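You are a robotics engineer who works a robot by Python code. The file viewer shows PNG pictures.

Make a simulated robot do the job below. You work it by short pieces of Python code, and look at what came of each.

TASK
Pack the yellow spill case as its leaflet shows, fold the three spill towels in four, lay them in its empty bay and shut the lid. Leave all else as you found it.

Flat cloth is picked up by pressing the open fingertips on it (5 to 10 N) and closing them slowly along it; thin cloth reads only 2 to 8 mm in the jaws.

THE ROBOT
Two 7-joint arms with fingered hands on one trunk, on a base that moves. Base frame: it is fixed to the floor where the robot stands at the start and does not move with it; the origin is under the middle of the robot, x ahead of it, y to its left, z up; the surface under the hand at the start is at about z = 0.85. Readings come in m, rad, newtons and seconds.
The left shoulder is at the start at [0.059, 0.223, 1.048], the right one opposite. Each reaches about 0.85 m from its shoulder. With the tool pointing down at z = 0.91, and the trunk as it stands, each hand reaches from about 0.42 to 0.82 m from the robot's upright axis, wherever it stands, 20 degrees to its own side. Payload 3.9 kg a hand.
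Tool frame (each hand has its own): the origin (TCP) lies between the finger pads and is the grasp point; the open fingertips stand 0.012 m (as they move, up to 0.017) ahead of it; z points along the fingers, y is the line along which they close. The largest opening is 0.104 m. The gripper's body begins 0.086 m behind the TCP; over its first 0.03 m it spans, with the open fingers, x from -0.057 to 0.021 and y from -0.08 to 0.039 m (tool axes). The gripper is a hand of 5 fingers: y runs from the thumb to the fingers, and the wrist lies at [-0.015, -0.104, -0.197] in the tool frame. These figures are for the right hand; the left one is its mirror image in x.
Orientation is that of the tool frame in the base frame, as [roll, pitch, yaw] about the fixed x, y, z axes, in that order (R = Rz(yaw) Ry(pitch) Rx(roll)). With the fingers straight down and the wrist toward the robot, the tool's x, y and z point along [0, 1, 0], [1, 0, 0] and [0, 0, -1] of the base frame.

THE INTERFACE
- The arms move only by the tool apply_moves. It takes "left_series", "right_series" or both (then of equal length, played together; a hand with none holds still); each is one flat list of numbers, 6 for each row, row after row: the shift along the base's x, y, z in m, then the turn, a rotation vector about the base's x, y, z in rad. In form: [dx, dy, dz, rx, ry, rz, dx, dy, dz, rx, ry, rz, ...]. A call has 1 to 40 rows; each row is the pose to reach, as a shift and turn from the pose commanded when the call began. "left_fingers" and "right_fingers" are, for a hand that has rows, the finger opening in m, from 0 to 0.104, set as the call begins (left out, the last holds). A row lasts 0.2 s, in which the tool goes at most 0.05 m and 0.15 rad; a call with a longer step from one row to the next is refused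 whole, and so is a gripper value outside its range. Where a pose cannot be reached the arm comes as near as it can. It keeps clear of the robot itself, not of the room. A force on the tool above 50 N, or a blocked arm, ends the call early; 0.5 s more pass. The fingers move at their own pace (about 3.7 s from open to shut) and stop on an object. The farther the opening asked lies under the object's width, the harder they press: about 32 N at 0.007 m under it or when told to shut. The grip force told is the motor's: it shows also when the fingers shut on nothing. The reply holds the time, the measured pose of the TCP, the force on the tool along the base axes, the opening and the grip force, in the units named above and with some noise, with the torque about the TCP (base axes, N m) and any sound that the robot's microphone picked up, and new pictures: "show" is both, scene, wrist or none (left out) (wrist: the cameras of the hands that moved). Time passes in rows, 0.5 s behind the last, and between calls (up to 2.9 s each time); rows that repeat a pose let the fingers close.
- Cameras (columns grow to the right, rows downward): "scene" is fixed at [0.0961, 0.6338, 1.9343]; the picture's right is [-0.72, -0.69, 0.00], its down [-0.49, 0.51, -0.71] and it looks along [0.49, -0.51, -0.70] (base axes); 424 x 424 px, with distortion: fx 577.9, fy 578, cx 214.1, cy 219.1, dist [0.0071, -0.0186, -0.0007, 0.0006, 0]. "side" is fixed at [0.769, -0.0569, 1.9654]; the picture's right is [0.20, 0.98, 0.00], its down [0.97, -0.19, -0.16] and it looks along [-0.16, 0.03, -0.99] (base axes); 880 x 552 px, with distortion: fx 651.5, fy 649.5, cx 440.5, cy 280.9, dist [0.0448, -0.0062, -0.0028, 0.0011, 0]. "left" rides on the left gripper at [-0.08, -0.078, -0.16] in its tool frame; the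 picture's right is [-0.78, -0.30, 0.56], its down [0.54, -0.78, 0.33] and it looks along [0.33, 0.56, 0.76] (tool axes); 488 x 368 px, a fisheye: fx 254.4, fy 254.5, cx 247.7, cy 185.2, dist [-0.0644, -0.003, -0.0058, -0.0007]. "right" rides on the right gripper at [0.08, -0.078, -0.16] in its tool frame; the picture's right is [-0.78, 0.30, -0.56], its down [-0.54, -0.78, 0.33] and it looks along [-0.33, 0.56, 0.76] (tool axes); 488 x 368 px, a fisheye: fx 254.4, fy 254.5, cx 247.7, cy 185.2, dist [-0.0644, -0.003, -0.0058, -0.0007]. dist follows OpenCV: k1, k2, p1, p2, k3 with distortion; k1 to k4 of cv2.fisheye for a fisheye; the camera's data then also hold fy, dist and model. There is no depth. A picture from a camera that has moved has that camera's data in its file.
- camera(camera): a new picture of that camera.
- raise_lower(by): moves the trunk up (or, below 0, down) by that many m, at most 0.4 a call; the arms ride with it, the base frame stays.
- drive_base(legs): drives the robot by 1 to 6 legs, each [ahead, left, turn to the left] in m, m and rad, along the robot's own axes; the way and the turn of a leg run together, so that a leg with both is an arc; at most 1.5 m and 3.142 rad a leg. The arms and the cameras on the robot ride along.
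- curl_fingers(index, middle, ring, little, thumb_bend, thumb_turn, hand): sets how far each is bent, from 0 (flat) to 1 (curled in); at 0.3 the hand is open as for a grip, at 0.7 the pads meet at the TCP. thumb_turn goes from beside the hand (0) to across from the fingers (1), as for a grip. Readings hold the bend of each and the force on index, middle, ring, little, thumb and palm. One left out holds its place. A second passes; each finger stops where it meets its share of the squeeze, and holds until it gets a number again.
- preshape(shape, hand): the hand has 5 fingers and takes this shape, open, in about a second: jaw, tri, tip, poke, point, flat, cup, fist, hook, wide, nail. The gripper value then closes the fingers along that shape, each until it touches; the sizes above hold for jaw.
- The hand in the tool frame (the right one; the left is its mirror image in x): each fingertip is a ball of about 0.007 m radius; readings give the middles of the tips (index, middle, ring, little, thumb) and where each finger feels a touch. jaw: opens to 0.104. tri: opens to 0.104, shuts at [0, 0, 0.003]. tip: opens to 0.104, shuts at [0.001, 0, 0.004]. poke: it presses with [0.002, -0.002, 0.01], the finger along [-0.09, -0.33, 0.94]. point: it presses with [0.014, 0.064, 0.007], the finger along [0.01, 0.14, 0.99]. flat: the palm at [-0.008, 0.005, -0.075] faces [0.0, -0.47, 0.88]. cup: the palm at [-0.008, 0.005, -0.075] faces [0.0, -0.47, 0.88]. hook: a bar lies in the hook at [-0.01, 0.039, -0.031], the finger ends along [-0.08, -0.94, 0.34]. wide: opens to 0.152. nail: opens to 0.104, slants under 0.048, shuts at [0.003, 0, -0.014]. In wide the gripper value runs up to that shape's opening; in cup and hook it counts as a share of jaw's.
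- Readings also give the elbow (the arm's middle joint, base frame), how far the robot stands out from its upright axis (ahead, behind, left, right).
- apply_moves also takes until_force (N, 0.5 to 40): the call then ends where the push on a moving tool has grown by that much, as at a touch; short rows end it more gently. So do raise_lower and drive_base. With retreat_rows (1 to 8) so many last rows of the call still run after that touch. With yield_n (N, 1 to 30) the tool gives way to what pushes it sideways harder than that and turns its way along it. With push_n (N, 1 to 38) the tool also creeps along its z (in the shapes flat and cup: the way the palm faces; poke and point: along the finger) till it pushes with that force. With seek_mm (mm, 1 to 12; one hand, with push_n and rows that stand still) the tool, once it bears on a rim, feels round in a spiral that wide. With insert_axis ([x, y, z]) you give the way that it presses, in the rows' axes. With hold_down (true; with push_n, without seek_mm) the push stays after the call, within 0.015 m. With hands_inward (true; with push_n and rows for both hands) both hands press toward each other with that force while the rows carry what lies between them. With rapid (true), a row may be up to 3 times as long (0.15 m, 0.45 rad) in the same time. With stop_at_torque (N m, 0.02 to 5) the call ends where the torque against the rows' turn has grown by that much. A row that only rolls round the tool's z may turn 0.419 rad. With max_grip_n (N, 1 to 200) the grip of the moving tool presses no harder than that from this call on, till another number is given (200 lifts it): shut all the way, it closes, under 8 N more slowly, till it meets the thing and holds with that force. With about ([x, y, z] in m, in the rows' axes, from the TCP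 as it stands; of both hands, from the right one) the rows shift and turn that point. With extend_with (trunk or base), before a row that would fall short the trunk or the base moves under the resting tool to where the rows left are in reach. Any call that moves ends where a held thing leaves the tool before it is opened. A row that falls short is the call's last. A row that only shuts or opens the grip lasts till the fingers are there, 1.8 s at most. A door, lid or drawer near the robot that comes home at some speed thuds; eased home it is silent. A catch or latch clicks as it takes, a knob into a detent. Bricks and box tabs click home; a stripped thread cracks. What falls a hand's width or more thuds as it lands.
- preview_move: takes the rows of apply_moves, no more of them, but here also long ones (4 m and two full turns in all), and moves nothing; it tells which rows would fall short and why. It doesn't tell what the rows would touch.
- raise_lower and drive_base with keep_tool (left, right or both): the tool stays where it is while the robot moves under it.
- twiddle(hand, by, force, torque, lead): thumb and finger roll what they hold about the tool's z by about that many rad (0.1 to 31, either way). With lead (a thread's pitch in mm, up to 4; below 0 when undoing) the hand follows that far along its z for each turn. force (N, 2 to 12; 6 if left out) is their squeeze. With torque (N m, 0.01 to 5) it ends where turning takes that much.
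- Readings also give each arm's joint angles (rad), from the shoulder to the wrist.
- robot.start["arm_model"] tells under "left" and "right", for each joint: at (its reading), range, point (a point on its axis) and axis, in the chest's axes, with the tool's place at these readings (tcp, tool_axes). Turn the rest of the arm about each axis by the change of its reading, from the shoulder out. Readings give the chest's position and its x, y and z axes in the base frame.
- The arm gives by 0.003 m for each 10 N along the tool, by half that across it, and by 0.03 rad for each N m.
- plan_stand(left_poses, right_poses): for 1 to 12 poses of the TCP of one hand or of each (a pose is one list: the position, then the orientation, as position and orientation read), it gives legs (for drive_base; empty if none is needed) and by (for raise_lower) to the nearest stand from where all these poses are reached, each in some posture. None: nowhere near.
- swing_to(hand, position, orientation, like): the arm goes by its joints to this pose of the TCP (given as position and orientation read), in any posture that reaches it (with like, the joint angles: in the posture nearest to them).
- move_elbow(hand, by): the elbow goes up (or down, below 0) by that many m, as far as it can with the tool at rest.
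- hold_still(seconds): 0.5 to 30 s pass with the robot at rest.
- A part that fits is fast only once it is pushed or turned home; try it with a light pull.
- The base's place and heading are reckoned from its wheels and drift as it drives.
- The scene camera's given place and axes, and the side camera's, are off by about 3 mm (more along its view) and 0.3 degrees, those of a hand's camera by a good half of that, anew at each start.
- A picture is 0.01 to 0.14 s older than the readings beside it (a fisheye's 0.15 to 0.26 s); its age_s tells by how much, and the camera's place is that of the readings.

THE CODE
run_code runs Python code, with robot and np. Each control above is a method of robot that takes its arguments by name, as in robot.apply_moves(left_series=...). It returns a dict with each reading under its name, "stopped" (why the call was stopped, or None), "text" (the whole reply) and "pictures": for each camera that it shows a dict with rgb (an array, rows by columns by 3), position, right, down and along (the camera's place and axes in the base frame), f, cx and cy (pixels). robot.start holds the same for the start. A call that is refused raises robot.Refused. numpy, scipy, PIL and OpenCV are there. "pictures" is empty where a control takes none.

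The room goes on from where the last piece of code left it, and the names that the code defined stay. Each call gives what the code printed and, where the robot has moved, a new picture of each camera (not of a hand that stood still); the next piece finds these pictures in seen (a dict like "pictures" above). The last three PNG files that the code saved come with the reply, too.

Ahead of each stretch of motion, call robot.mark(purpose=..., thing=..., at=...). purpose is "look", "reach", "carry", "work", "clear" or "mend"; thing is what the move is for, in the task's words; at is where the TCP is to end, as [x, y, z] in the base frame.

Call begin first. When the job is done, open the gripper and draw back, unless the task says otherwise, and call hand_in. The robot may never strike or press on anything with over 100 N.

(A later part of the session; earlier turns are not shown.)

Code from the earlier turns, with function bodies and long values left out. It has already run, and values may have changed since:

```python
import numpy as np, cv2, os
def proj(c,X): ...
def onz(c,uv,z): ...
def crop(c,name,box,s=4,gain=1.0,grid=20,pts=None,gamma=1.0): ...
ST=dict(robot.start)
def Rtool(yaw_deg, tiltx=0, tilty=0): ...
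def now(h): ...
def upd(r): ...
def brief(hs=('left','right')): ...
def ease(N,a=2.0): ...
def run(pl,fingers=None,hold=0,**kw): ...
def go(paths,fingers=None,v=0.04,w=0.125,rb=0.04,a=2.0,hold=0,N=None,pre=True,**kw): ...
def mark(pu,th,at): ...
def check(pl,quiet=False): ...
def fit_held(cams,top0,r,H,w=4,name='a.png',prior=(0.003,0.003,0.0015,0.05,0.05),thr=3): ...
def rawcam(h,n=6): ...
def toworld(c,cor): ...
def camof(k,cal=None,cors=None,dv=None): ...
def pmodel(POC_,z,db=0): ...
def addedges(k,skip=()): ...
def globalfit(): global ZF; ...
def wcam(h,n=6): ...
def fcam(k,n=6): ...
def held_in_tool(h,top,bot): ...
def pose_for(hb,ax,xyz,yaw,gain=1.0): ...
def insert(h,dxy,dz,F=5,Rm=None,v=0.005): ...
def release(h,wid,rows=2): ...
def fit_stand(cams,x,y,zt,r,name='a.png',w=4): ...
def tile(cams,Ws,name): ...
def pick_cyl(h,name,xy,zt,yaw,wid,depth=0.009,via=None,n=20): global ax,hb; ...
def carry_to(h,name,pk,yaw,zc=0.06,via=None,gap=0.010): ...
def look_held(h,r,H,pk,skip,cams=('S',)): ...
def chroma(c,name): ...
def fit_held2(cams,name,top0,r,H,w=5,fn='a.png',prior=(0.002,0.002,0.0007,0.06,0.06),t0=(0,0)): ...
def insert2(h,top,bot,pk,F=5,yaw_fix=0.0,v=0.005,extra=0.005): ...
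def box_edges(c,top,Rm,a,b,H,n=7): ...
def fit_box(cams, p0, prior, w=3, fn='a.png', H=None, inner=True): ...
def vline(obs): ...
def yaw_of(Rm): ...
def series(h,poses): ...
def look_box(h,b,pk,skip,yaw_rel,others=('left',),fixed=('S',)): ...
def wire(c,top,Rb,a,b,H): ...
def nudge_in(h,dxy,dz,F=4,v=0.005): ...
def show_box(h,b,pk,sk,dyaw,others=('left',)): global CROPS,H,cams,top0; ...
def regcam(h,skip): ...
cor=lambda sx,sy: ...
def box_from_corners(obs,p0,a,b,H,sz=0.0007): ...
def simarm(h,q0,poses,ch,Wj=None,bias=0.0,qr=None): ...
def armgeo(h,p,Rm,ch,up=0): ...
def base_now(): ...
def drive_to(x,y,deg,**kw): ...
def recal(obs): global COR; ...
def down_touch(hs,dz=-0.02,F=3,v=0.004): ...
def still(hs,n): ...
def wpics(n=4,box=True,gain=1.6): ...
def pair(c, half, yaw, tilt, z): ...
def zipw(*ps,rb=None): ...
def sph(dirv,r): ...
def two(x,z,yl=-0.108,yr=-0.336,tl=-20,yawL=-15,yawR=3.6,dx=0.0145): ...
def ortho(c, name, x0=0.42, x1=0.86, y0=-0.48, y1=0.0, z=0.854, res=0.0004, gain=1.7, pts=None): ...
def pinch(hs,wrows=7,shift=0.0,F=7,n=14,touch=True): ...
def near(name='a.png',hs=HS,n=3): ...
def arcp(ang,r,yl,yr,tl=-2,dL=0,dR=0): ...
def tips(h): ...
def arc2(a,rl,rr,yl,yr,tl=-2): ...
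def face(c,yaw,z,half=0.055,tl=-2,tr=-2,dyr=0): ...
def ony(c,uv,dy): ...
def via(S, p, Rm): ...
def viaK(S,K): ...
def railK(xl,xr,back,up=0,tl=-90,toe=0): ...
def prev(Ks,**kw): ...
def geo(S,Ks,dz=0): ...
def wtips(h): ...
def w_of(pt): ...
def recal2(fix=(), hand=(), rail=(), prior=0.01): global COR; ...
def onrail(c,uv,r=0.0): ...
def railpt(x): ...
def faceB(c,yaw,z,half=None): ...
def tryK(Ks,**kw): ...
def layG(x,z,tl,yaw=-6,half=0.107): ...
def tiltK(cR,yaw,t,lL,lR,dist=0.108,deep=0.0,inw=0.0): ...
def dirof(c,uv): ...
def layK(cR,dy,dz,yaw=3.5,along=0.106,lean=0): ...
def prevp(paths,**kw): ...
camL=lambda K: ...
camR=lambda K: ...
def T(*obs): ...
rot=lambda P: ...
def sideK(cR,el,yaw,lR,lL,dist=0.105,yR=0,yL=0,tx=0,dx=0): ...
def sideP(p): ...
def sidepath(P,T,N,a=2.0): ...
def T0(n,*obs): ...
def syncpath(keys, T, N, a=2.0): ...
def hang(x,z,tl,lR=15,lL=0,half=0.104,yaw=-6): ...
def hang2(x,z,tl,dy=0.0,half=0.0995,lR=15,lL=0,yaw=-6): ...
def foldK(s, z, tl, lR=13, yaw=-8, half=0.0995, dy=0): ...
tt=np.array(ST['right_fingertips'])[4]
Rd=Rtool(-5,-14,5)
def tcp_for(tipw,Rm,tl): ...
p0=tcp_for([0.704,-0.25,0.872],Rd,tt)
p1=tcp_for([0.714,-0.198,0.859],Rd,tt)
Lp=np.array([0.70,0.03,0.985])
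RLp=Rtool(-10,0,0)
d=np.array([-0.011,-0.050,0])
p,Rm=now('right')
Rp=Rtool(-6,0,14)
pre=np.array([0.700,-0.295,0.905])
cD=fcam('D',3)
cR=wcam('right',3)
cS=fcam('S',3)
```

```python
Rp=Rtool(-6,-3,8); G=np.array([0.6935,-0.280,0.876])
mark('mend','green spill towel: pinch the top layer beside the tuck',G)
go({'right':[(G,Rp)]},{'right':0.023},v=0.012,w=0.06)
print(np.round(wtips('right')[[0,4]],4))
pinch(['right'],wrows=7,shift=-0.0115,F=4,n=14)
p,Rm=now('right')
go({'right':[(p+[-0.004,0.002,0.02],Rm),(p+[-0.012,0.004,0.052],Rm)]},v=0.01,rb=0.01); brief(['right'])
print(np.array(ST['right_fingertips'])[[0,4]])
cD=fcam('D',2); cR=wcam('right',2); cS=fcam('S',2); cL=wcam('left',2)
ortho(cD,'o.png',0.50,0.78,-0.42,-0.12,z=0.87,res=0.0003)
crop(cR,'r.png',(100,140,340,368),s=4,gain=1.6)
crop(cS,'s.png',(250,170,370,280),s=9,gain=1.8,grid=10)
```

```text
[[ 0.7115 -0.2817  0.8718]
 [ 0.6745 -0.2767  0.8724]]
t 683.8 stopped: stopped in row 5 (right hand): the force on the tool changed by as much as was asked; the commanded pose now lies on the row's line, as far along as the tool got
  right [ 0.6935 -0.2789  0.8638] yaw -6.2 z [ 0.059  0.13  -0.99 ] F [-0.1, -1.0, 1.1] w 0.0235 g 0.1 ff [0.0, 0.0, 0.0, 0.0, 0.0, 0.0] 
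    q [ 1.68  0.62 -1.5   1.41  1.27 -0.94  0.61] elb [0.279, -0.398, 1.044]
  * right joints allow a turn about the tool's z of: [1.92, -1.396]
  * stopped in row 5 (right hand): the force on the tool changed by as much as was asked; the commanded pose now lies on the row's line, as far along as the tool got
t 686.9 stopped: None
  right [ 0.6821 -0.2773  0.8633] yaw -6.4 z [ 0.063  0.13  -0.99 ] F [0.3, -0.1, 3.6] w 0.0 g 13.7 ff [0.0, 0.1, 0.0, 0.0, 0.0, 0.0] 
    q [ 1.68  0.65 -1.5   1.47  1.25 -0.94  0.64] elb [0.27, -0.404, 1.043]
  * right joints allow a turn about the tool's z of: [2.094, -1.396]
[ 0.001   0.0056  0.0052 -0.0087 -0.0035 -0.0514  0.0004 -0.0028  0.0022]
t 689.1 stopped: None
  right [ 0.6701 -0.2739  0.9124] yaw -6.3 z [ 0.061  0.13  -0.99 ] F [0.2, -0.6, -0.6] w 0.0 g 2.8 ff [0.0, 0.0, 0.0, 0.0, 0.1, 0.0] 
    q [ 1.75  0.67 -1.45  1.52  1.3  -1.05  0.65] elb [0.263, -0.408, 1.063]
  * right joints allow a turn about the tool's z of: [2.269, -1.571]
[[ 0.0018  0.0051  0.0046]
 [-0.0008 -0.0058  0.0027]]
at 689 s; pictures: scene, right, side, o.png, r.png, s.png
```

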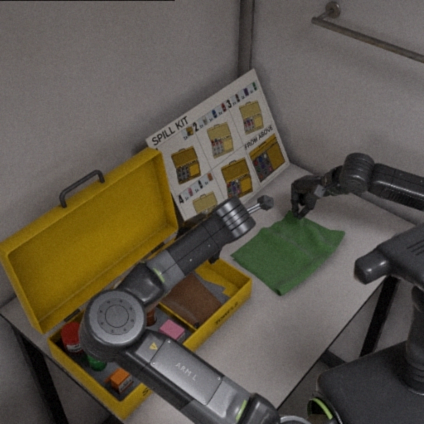

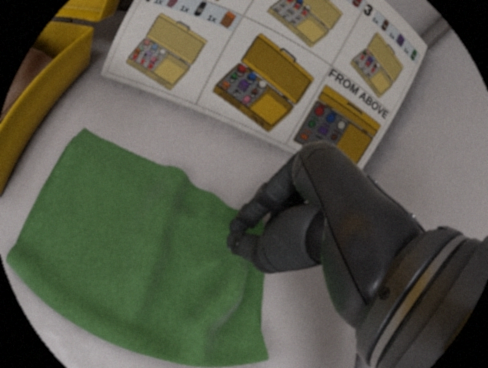

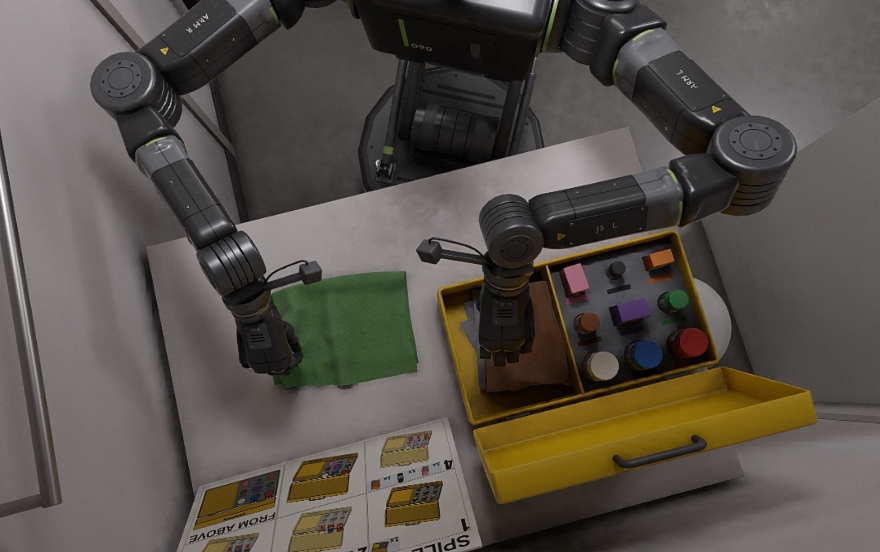

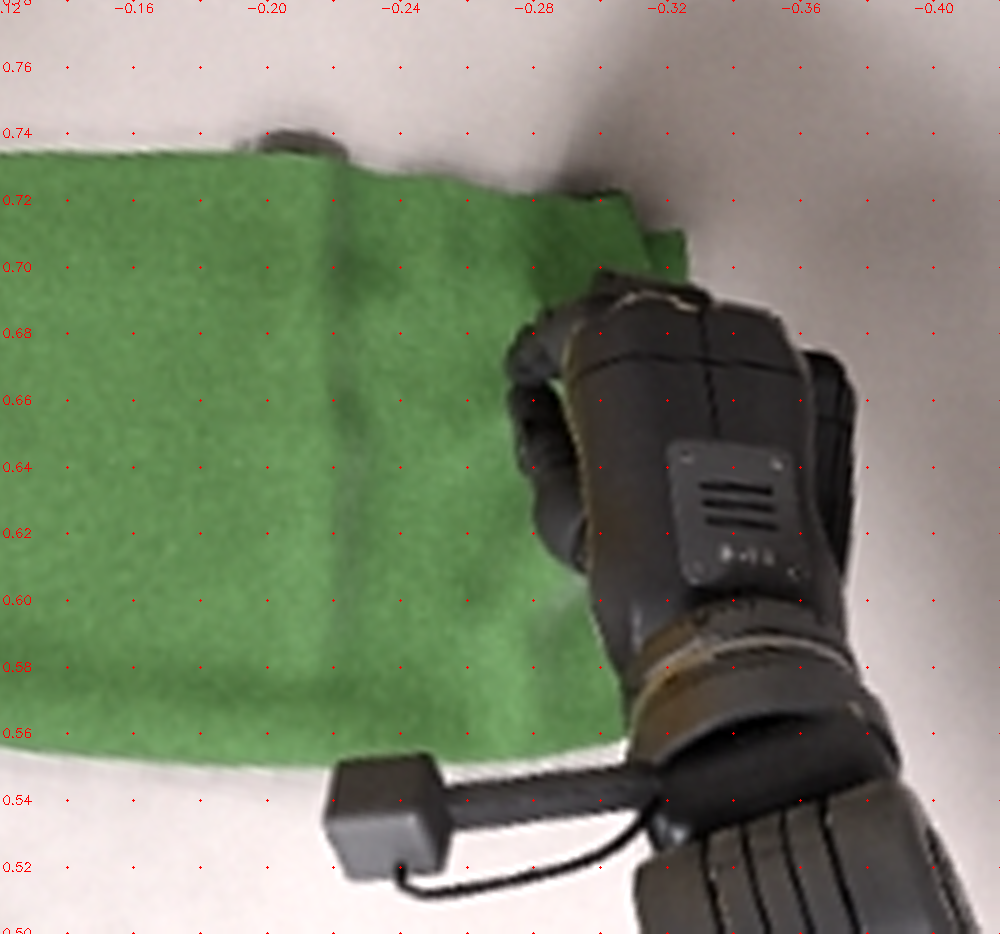

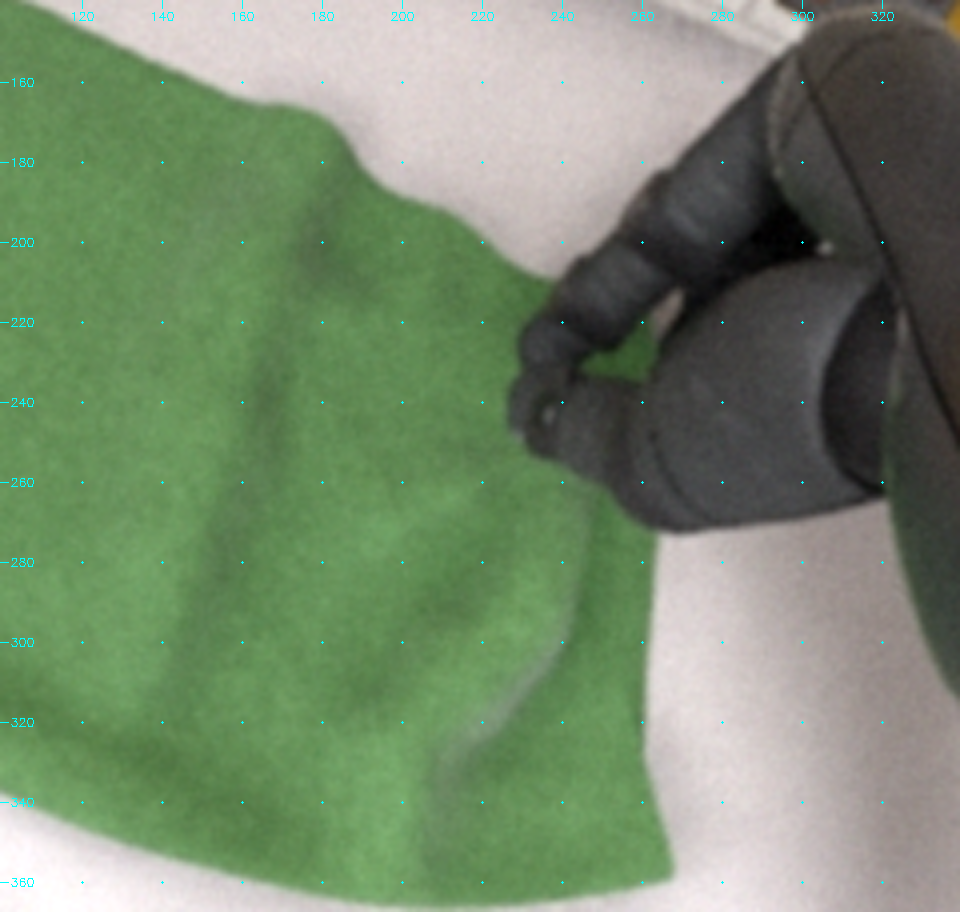

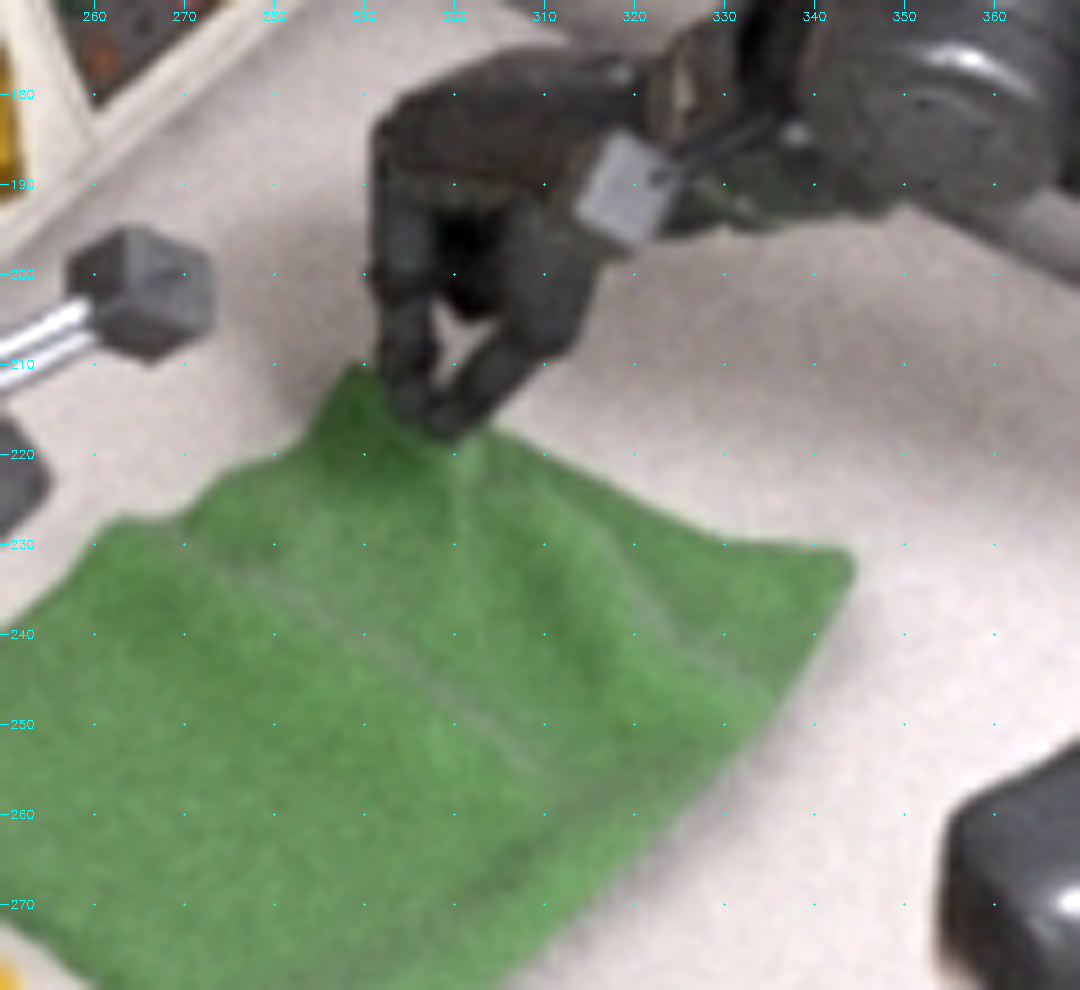

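```python
Rq=Rtool(88,-5,0); pre=np.array([0.70,-0.312,0.91]); Gq=np.array([0.70,-0.305,0.865])
pl=prevp({'right':[(pre,Rq),(Gq,Rq)]})
geo(tuple(base_now()),[{'right':(pre,Rq)},{'right':(Gq,Rq)}])
r=robot.preview_move(right_series=series('right',pl['right'])); print(r['text']); print([k for k in r])
```

```text
17 ['right hand would fall short: row 13, 14, 15, 16, 17 (row 13: the arm is stretched; short by 0.006 m and 0.14 rad; the last pose is in reach with the trunk moved by -0.15 m; with extend_with the robot looks for a place from which the rows are in reach)']
 r d=0.604 E=[ 0.42 -0.37  1.07] bend=101 |
 r d=0.598 E=[ 0.41 -0.37  1.05] bend=96 |
right hand would fall short: row 13, 14, 15, 16, 17 (row 13: the arm is stretched; short by 0.006 m and 0.14 rad; the last pose is in reach with the trunk moved by -0.15 m; with extend_with the robot looks for a place from which the rows are in reach)
right fingertips at the last pose, as now bent (base frame): [[0.693, -0.302, 0.86], [0.703, -0.317, 0.914], [0.719, -0.321, 0.922], [0.731, -0.323, 0.928], [0.696, -0.313, 0.861]]
['stopped', 'text', 'right hand would fall short', 'right fingertips at the last pose, as now bent (base frame)', 'pictures']
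at 689 s; pictures: scene, side
```

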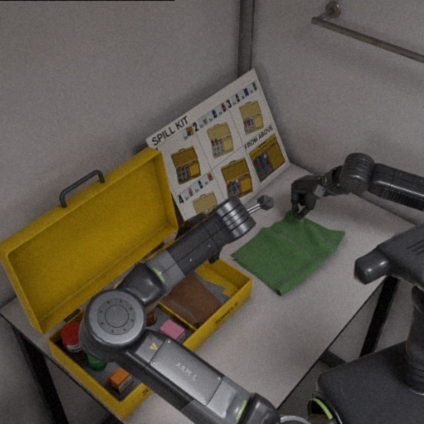

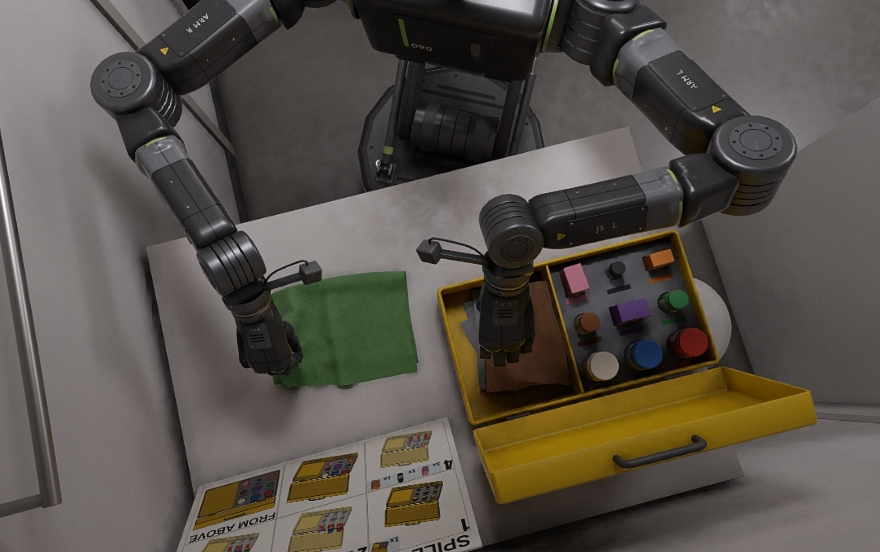

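```python
Rq=Rtool(85,1,-20); pre=np.array([0.697,-0.312,0.905]); Gq=np.array([0.703,-0.305,0.863])
print(np.round(Rq,3))
pl=prevp({'right':[(pre,Rq),(Gq,Rq)]})
geo(tuple(base_now()),[{'right':(pre,Rq)},{'right':(Gq,Rq)}])
if check(pl,True):
    mark('mend','green spill towel: take the rolled corner',pre)
    go({'right':[(pre,Rq)]},{'right':0.04},v=0.02,w=0.12); brief(['right'])
    cD=fcam('D',5); cR=wcam('right',5); cS=fcam('S',5)
    ortho(cD,'o.png',0.56,0.78,-0.40,-0.18,z=0.86,res=0.0002)
    crop(cR,'r.png',(100,140,400,368),s=4,gain=1.6)
    ortho(cS,'s.png',0.56,0.78,-0.40,-0.18,z=0.86,res=0.0002)
```

```text
[[-0.936  0.093  0.339]
 [ 0.082  0.996 -0.047]
 [-0.342 -0.016 -0.94 ]]
17 ['every row is in reach']
 r d=0.525 E=[ 0.33 -0.42  1.07] bend=73 |
 r d=0.525 E=[ 0.34 -0.42  1.05] bend=69 |
t 693.0 stopped: None
  right [ 0.6975 -0.312   0.9051] yaw 84.8 z [ 0.341 -0.044 -0.939] F [0.2, -0.6, -0.6] w 0.0406 g 0.2 ff [0.0, 0.1, 0.1, 0.0, 0.1, 0.1] 
    q [ 1.67  0.4  -1.19  0.74  1.91 -1.46 -1.69] elb [0.332, -0.353, 1.046]
  * right joints allow a turn about the tool's z of: [4.189, -0.349]
at 693 s; pictures: scene, right, side, o.png, r.png, s.png
```

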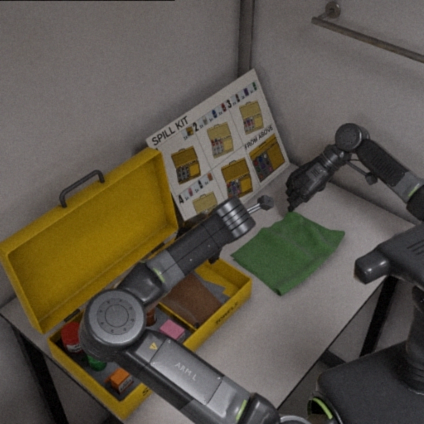

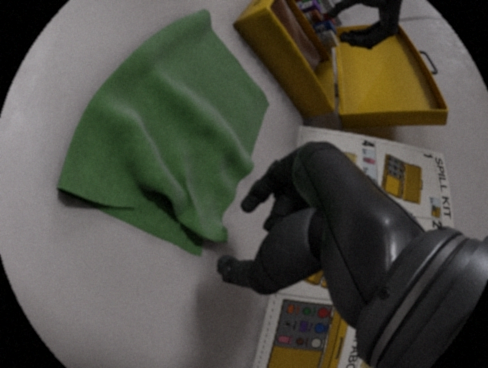

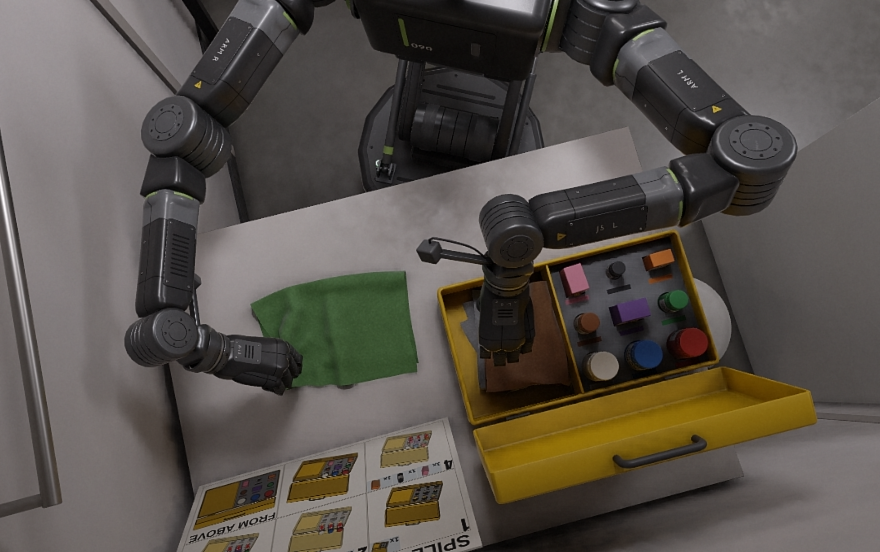

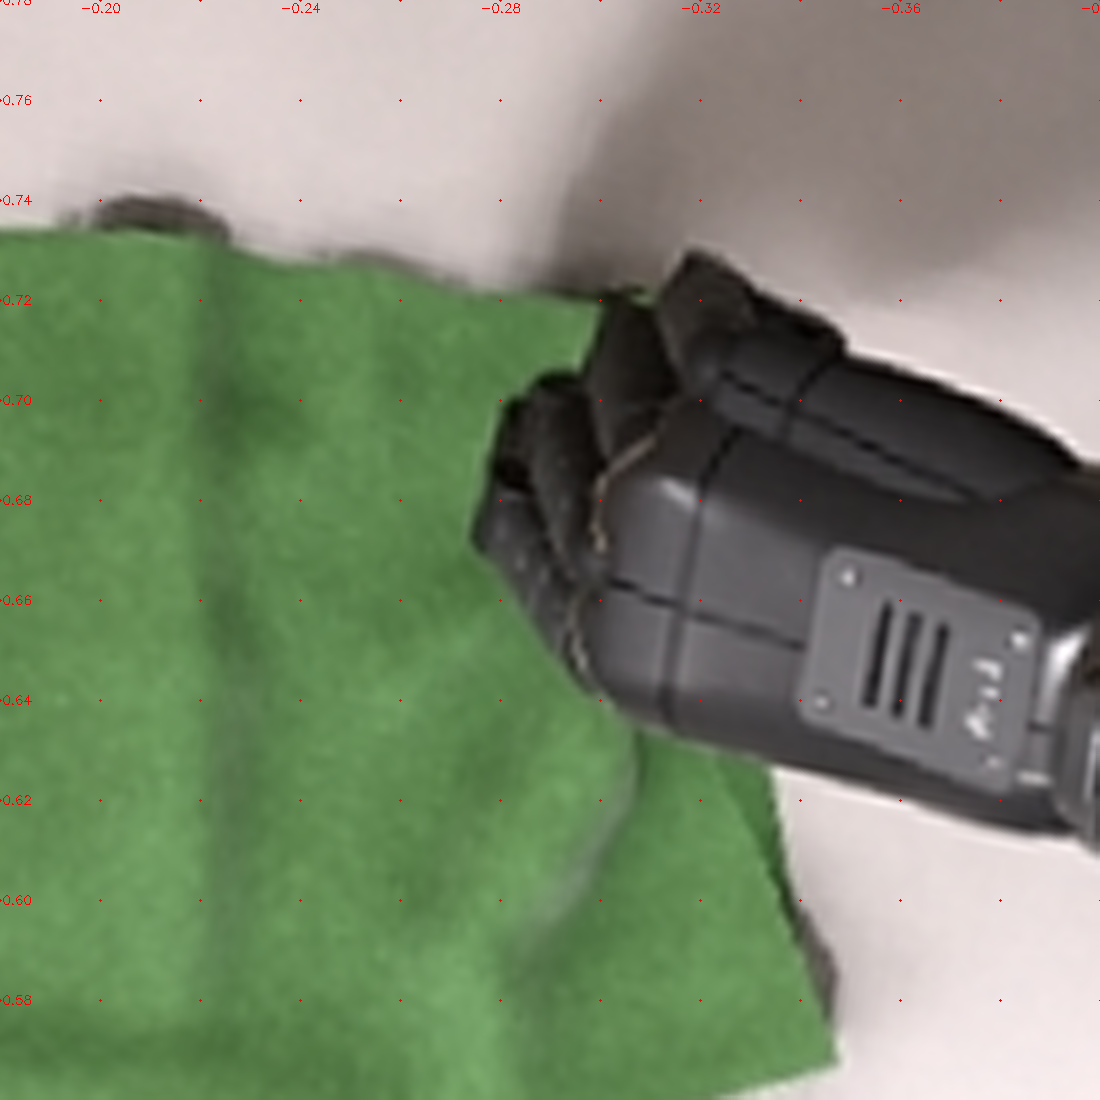

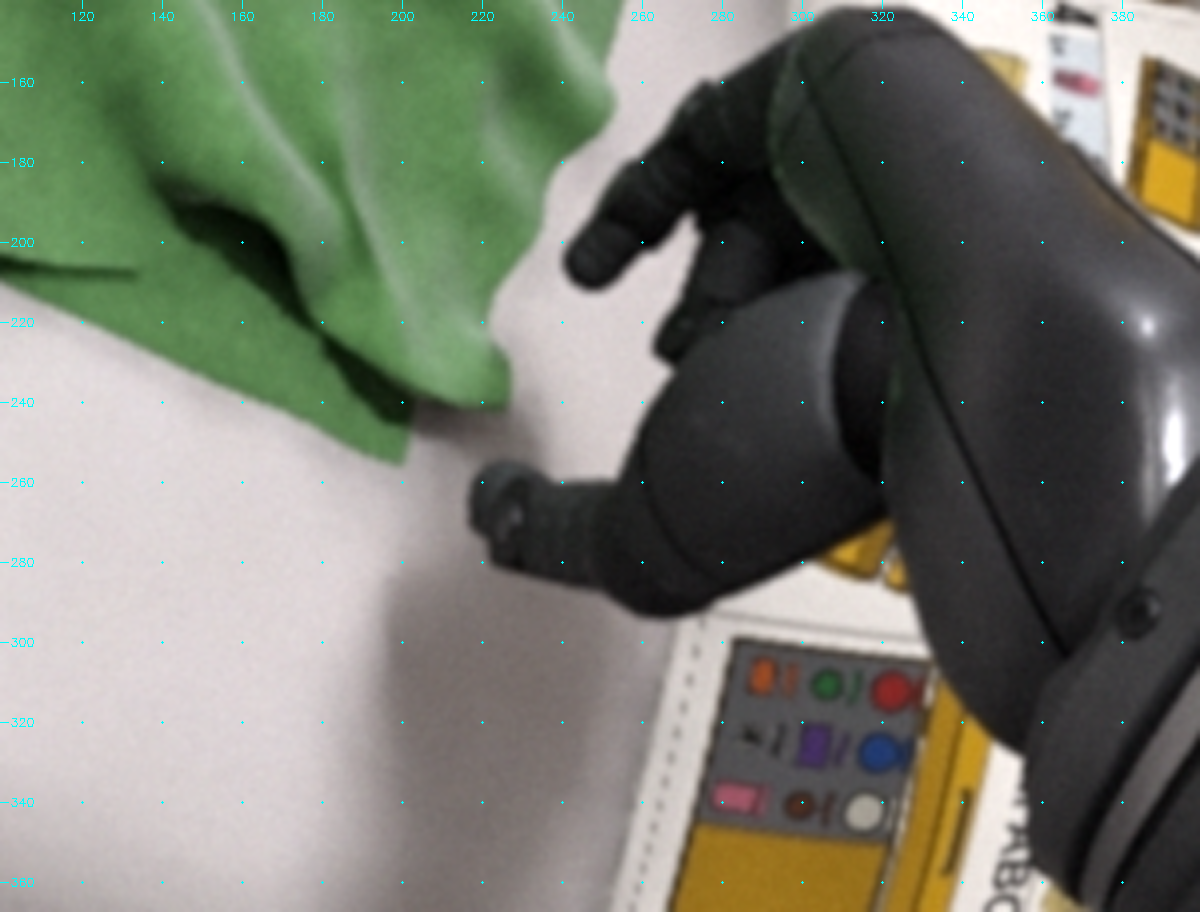

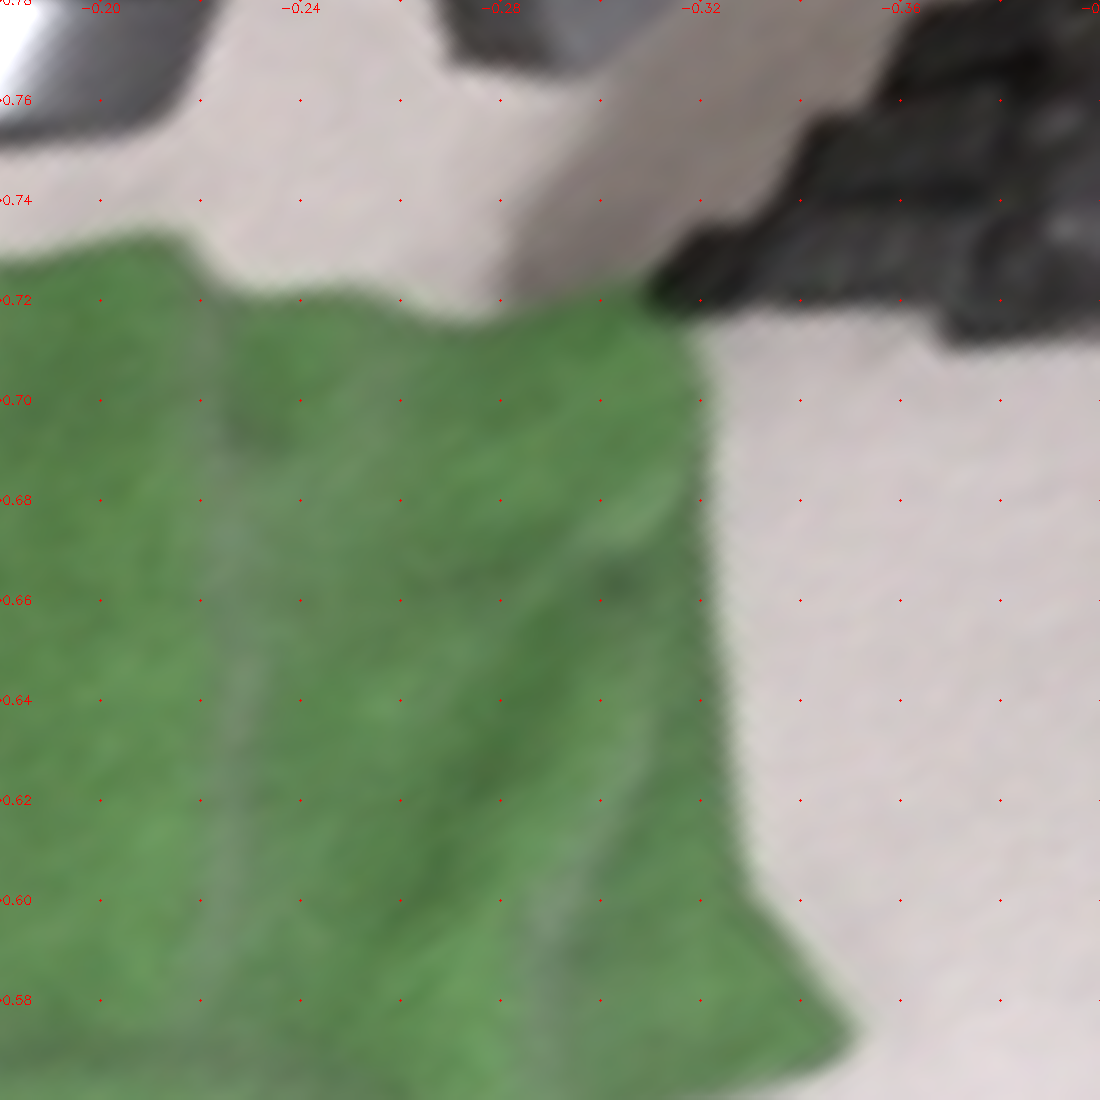

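```python
cR=wcam('right',12)
crop(cR,'r.png',(120,165,250,270),s=10,gain=1.6,grid=10,gamma=0.55)
cR1=cR
for uv in [(227,241),(200,237),(180,221),(170,205),(160,191),(133,207.5),(200,255),(221,220)]:
    print(uv,[np.round(onz(cR,uv,z),4)[:2] for z in (0.853,0.86,0.867)])
```

```text
(227, 241) [array([ 0.7402, -0.3029]), array([ 0.7332, -0.3058]), array([ 0.7263, -0.3087])]
(200, 237) [array([ 0.7047, -0.3148]), array([ 0.6991, -0.3172]), array([ 0.6935, -0.3196])]
(180, 221) [array([ 0.6775, -0.3122]), array([ 0.6729, -0.3148]), array([ 0.6684, -0.3173])]
(170, 205) [array([ 0.6618, -0.3052]), array([ 0.6578, -0.308 ]), array([ 0.6539, -0.3108])]
(160, 191) [array([ 0.6474, -0.3002]), array([ 0.644 , -0.3032]), array([ 0.6406, -0.3061])]
(133, 207.5) [array([ 0.6315, -0.3255]), array([ 0.6288, -0.3275]), array([ 0.626 , -0.3295])]
(200, 255) [array([ 0.7119, -0.3303]), array([ 0.706 , -0.3321]), array([ 0.7001, -0.3339])]
(221, 220) [array([ 0.723 , -0.2871]), array([ 0.7167, -0.2906]), array([ 0.7104, -0.2941])]
at 693 s; pictures: r.png
```

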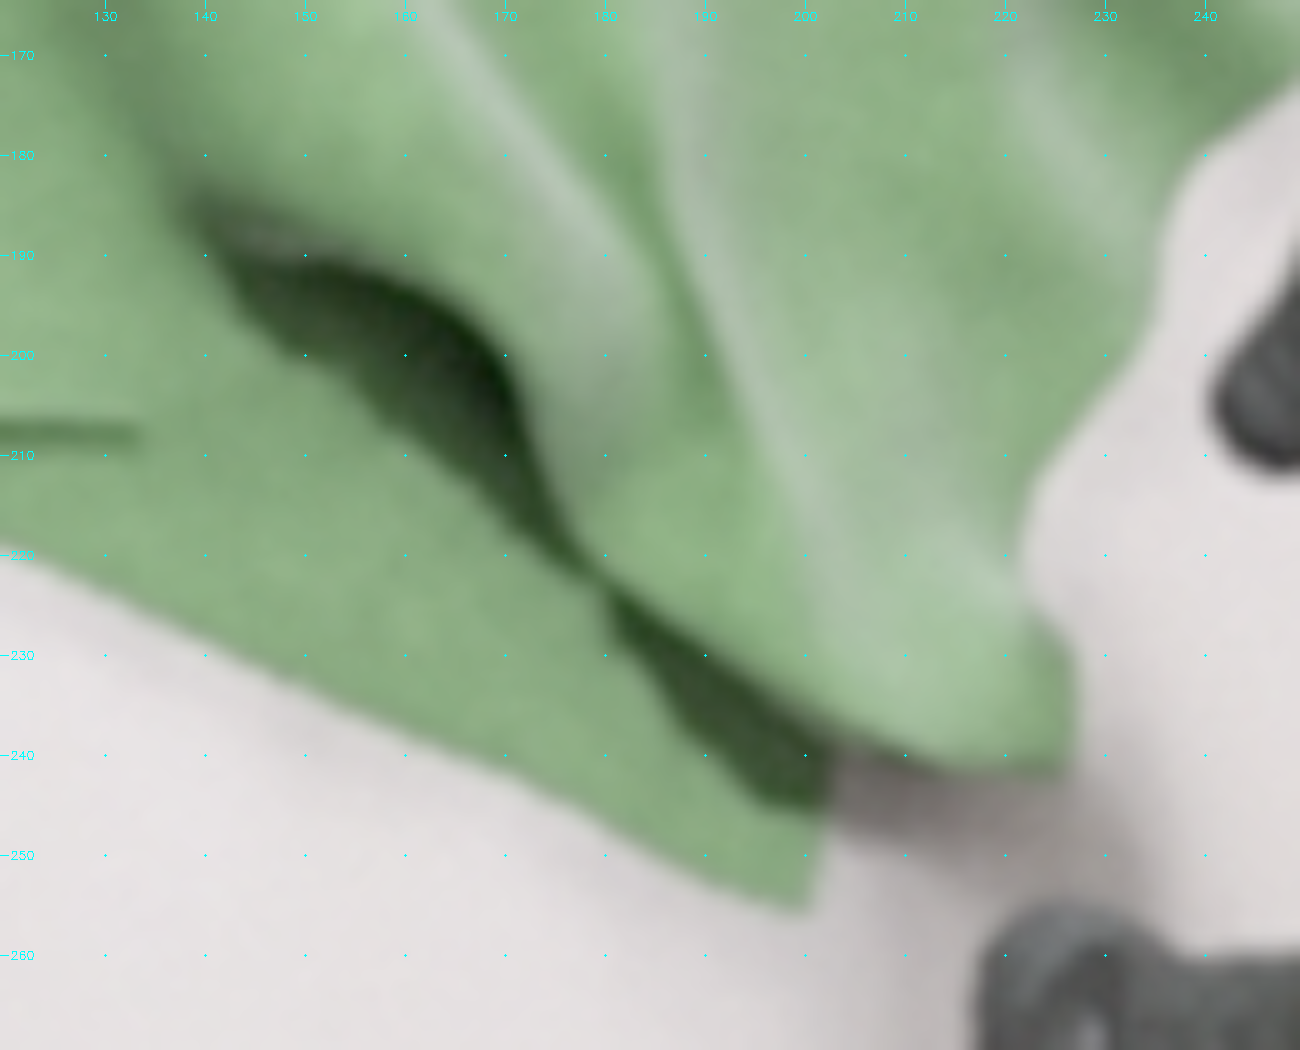

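```python
Gq=np.array([0.703,-0.306,0.878])
go({'right':[(Gq,Rq)]},v=0.012,w=0.06)
down_touch(['right'],-0.02,2); print(np.round(wtips('right')[[0,4]],4))
p,Rm=now('right'); d=Rm[:,1].copy(); d[2]=0
run({'right':[(p+d*0.019*min(1,(i+1)/7),Rm) for i in range(10)]},{'right':0.0},push_n=2.5,max_grip_n=14); brief(['right'])
print(np.array(ST['right_fingertips'])[[0,4]])
p,Rm=now('right')
go({'right':[(p+[-0.002,0.0,0.015],Rm),(p+[-0.008,-0.003,0.042],Rm)]},v=0.01,rb=0.01); brief(['right'])
print(np.array(ST['right_fingertips'])[[0,4]])
cD=fcam('D',2); cR=wcam('right',3); cS=fcam('S',2)
ortho(cD,'o.png',0.50,0.78,-0.42,-0.12,z=0.86,res=0.0003)
crop(cR,'r.png',(100,140,340,340),s=5,gain=1.6,gamma=0.7)
crop(cS,'s.png',(250,170,370,280),s=9,gain=1.8,grid=10)
```

```text
t 695.9 stopped: stopped in row 5 (right hand): the force on the tool changed by as much as was asked; the commanded pose now lies on the row's line, as far along as the tool got
  right [ 0.7029 -0.3055  0.8631] yaw 84.8 z [ 0.341 -0.042 -0.939] F [0.1, -0.9, 1.2] w 0.0377 g 0.0 ff [0.8, 0.1, 0.0, 0.0, 0.1, 0.0] 
    q [ 1.62  0.39 -1.23  0.74  1.93 -1.39 -1.72] elb [0.334, -0.35, 1.027]
  * right joints allow a turn about the tool's z of: [4.189, -0.349]
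  * stopped in row 5 (right hand): the force on the tool changed by as much as was asked; the commanded pose now lies on the row's line, as far along as the tool got
[[ 0.7067 -0.2781  0.8593]
 [ 0.7002 -0.3338  0.8607]]
t 698.4 stopped: None
  right [ 0.7055 -0.2876  0.8629] yaw 84.7 z [ 0.341 -0.045 -0.939] F [-0.1, -1.4, 2.5] w 0.0 g 13.8 ff [0.1, 0.1, 0.0, 0.0, 0.1, 0.1] 
    q [ 1.61  0.39 -1.23  0.8   1.91 -1.36 -1.67] elb [0.335, -0.349, 1.025]
  * right joints allow a turn about the tool's z of: [4.189, -0.349]
[[ 0.0022  0.0042  0.0039]
 [-0.0002 -0.0113  0.0043]]
t 700.4 stopped: None
  right [ 0.6971 -0.2903  0.9033] yaw 84.8 z [ 0.341 -0.044 -0.939] F [0.2, -0.6, -0.6] w 0.0 g 14.4 ff [0.0, 0.1, 0.0, 0.1, 0.1, 0.1] 
    q [ 1.66  0.42 -1.21  0.84  1.91 -1.42 -1.61] elb [0.329, -0.357, 1.041]
  * right joints allow a turn about the tool's z of: [4.189, -0.524]
[[ 0.0022  0.0042  0.0039]
 [-0.0002 -0.0113  0.0043]]
at 702 s; pictures: scene, right, side, o.png, r.png, s.png
```

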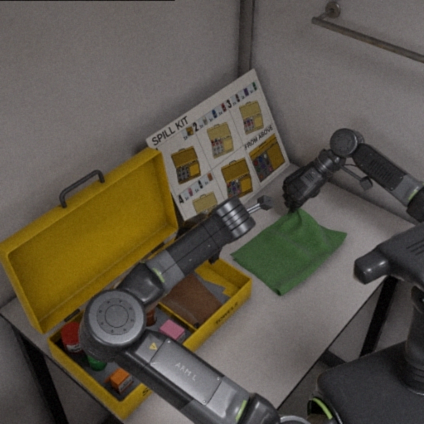

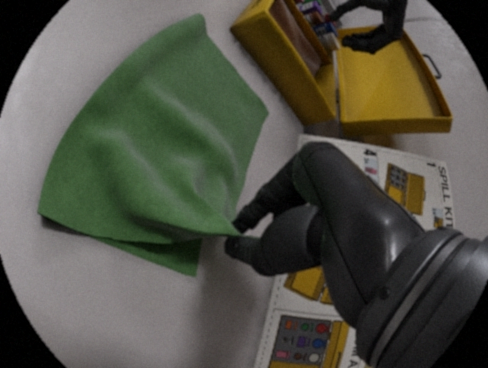

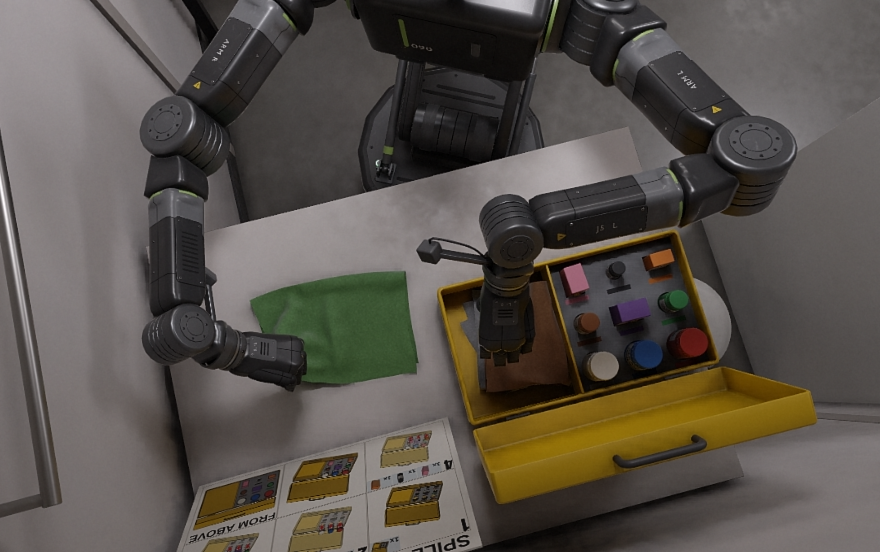

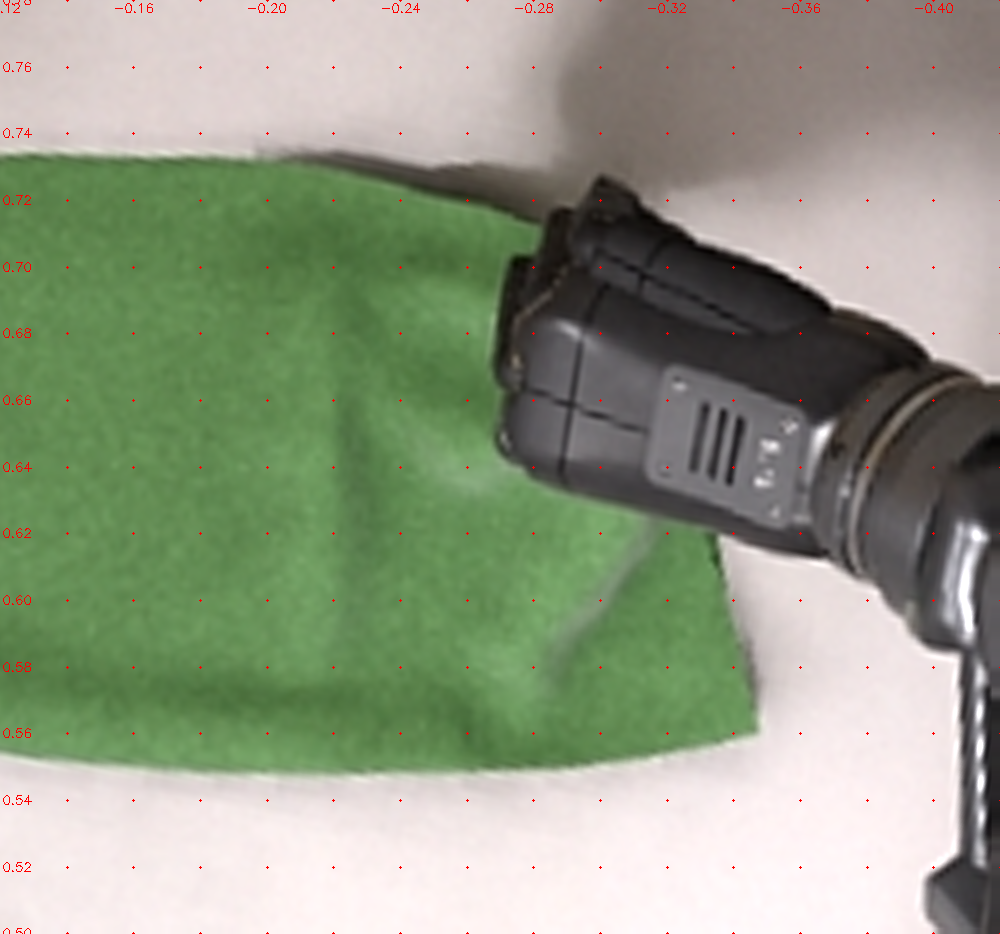

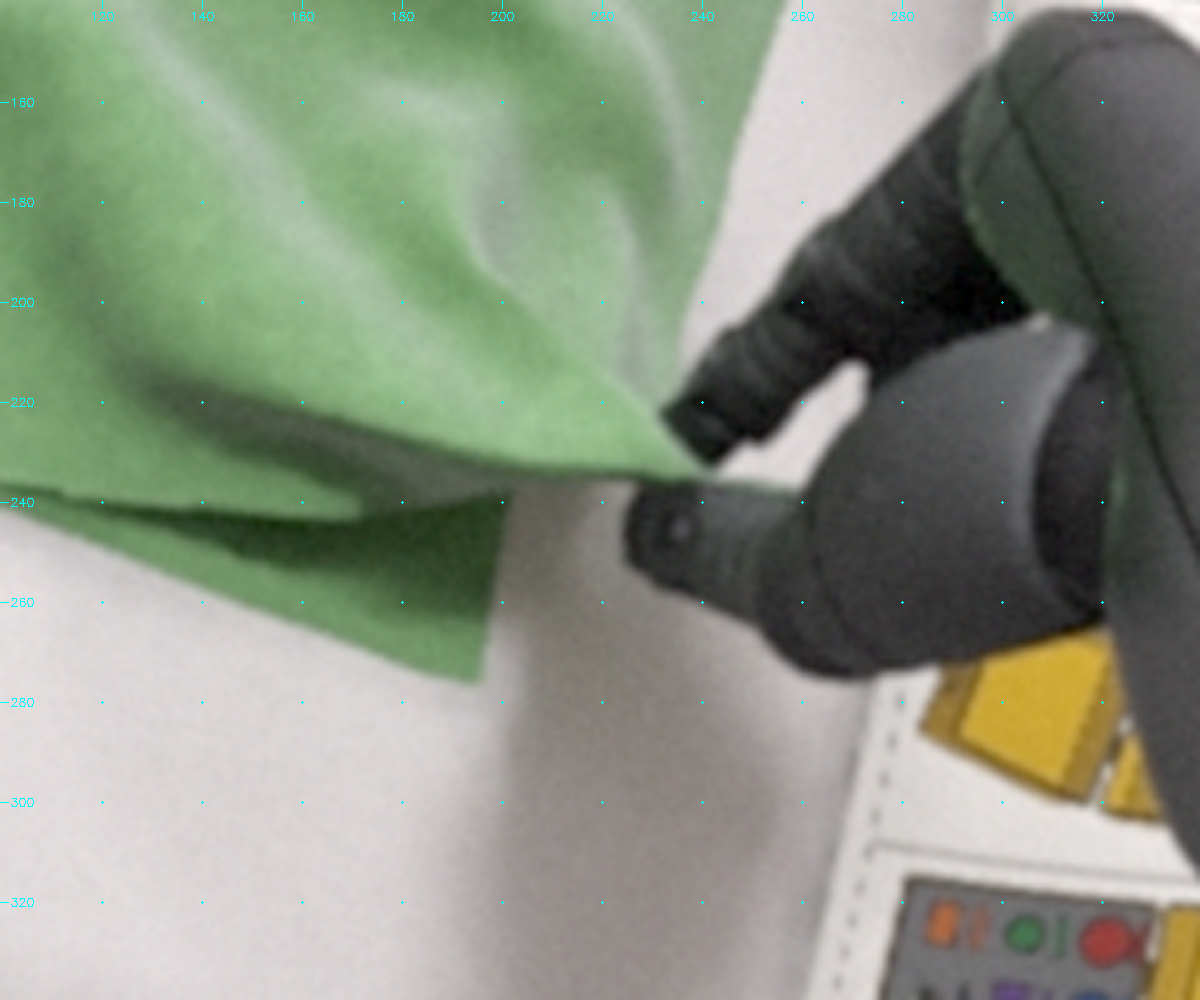

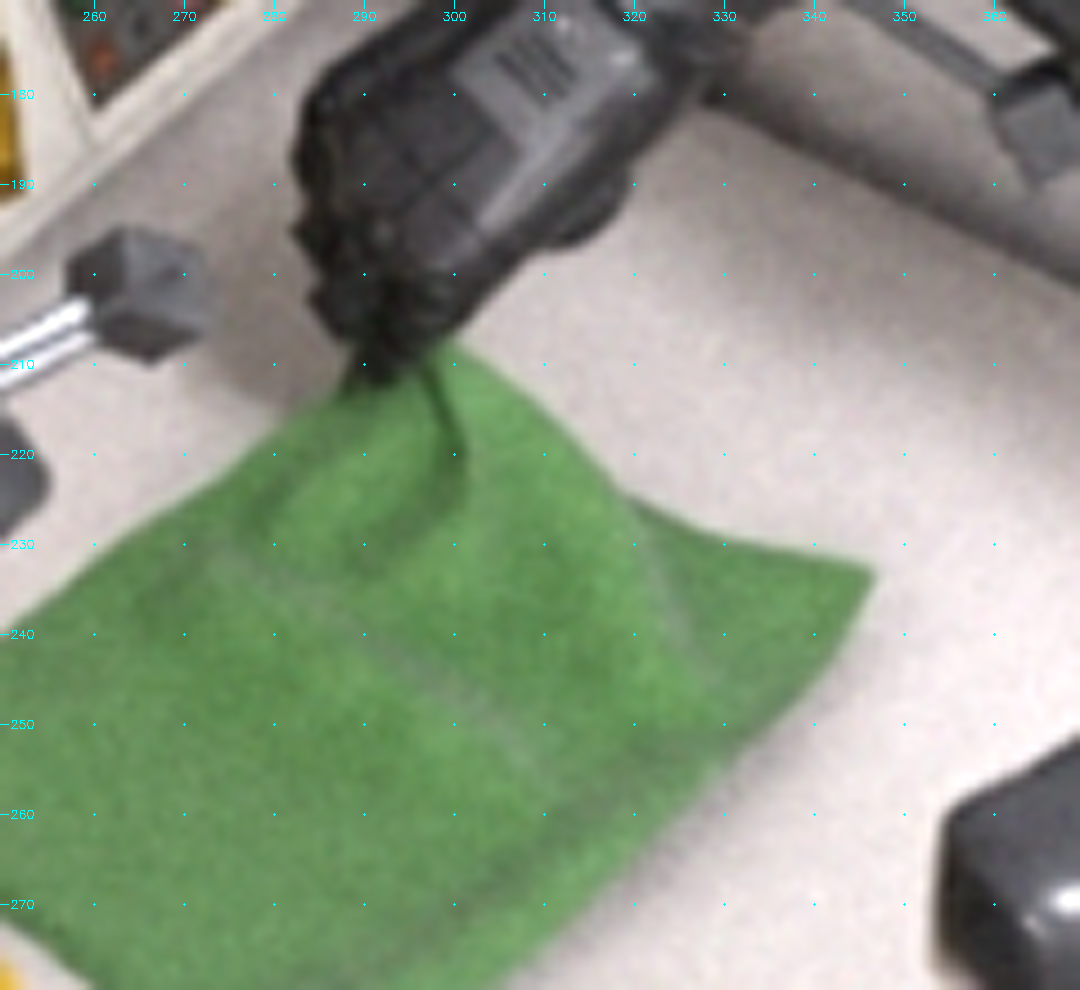

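```python
cR=wcam('right',8)
print(np.round(cR['position'],3) if 'position' in cR else cR.keys())
P=[np.array([0.70,-0.294,z]) for z in (0.90,0.89,0.88,0.87,0.86)]+[np.array([0.70,-0.31,z]) for z in (0.89,0.88,0.87)]
print([np.round(proj(cR,p),1) for p in P])
crop(cR,'r.png',(150,190,270,285),s=11,gain=1.6,grid=10,gamma=0.55)
cL=wcam('left',6)
crop(cL,'l.png',(380,40,488,160),s=9,gain=1.6,grid=10,gamma=0.6)
```

```text
[ 0.56  -0.355  1.031]
[array([[236.9, 237.2]]), array([[227.6, 237. ]]), array([[218.9, 236.8]]), array([[210.7, 236.5]]), array([[203.1, 236.3]]), array([[221.9, 255. ]]), array([[213.2, 254.2]]), array([[205. , 253.3]])]
at 702 s; pictures: r.png, l.png
```

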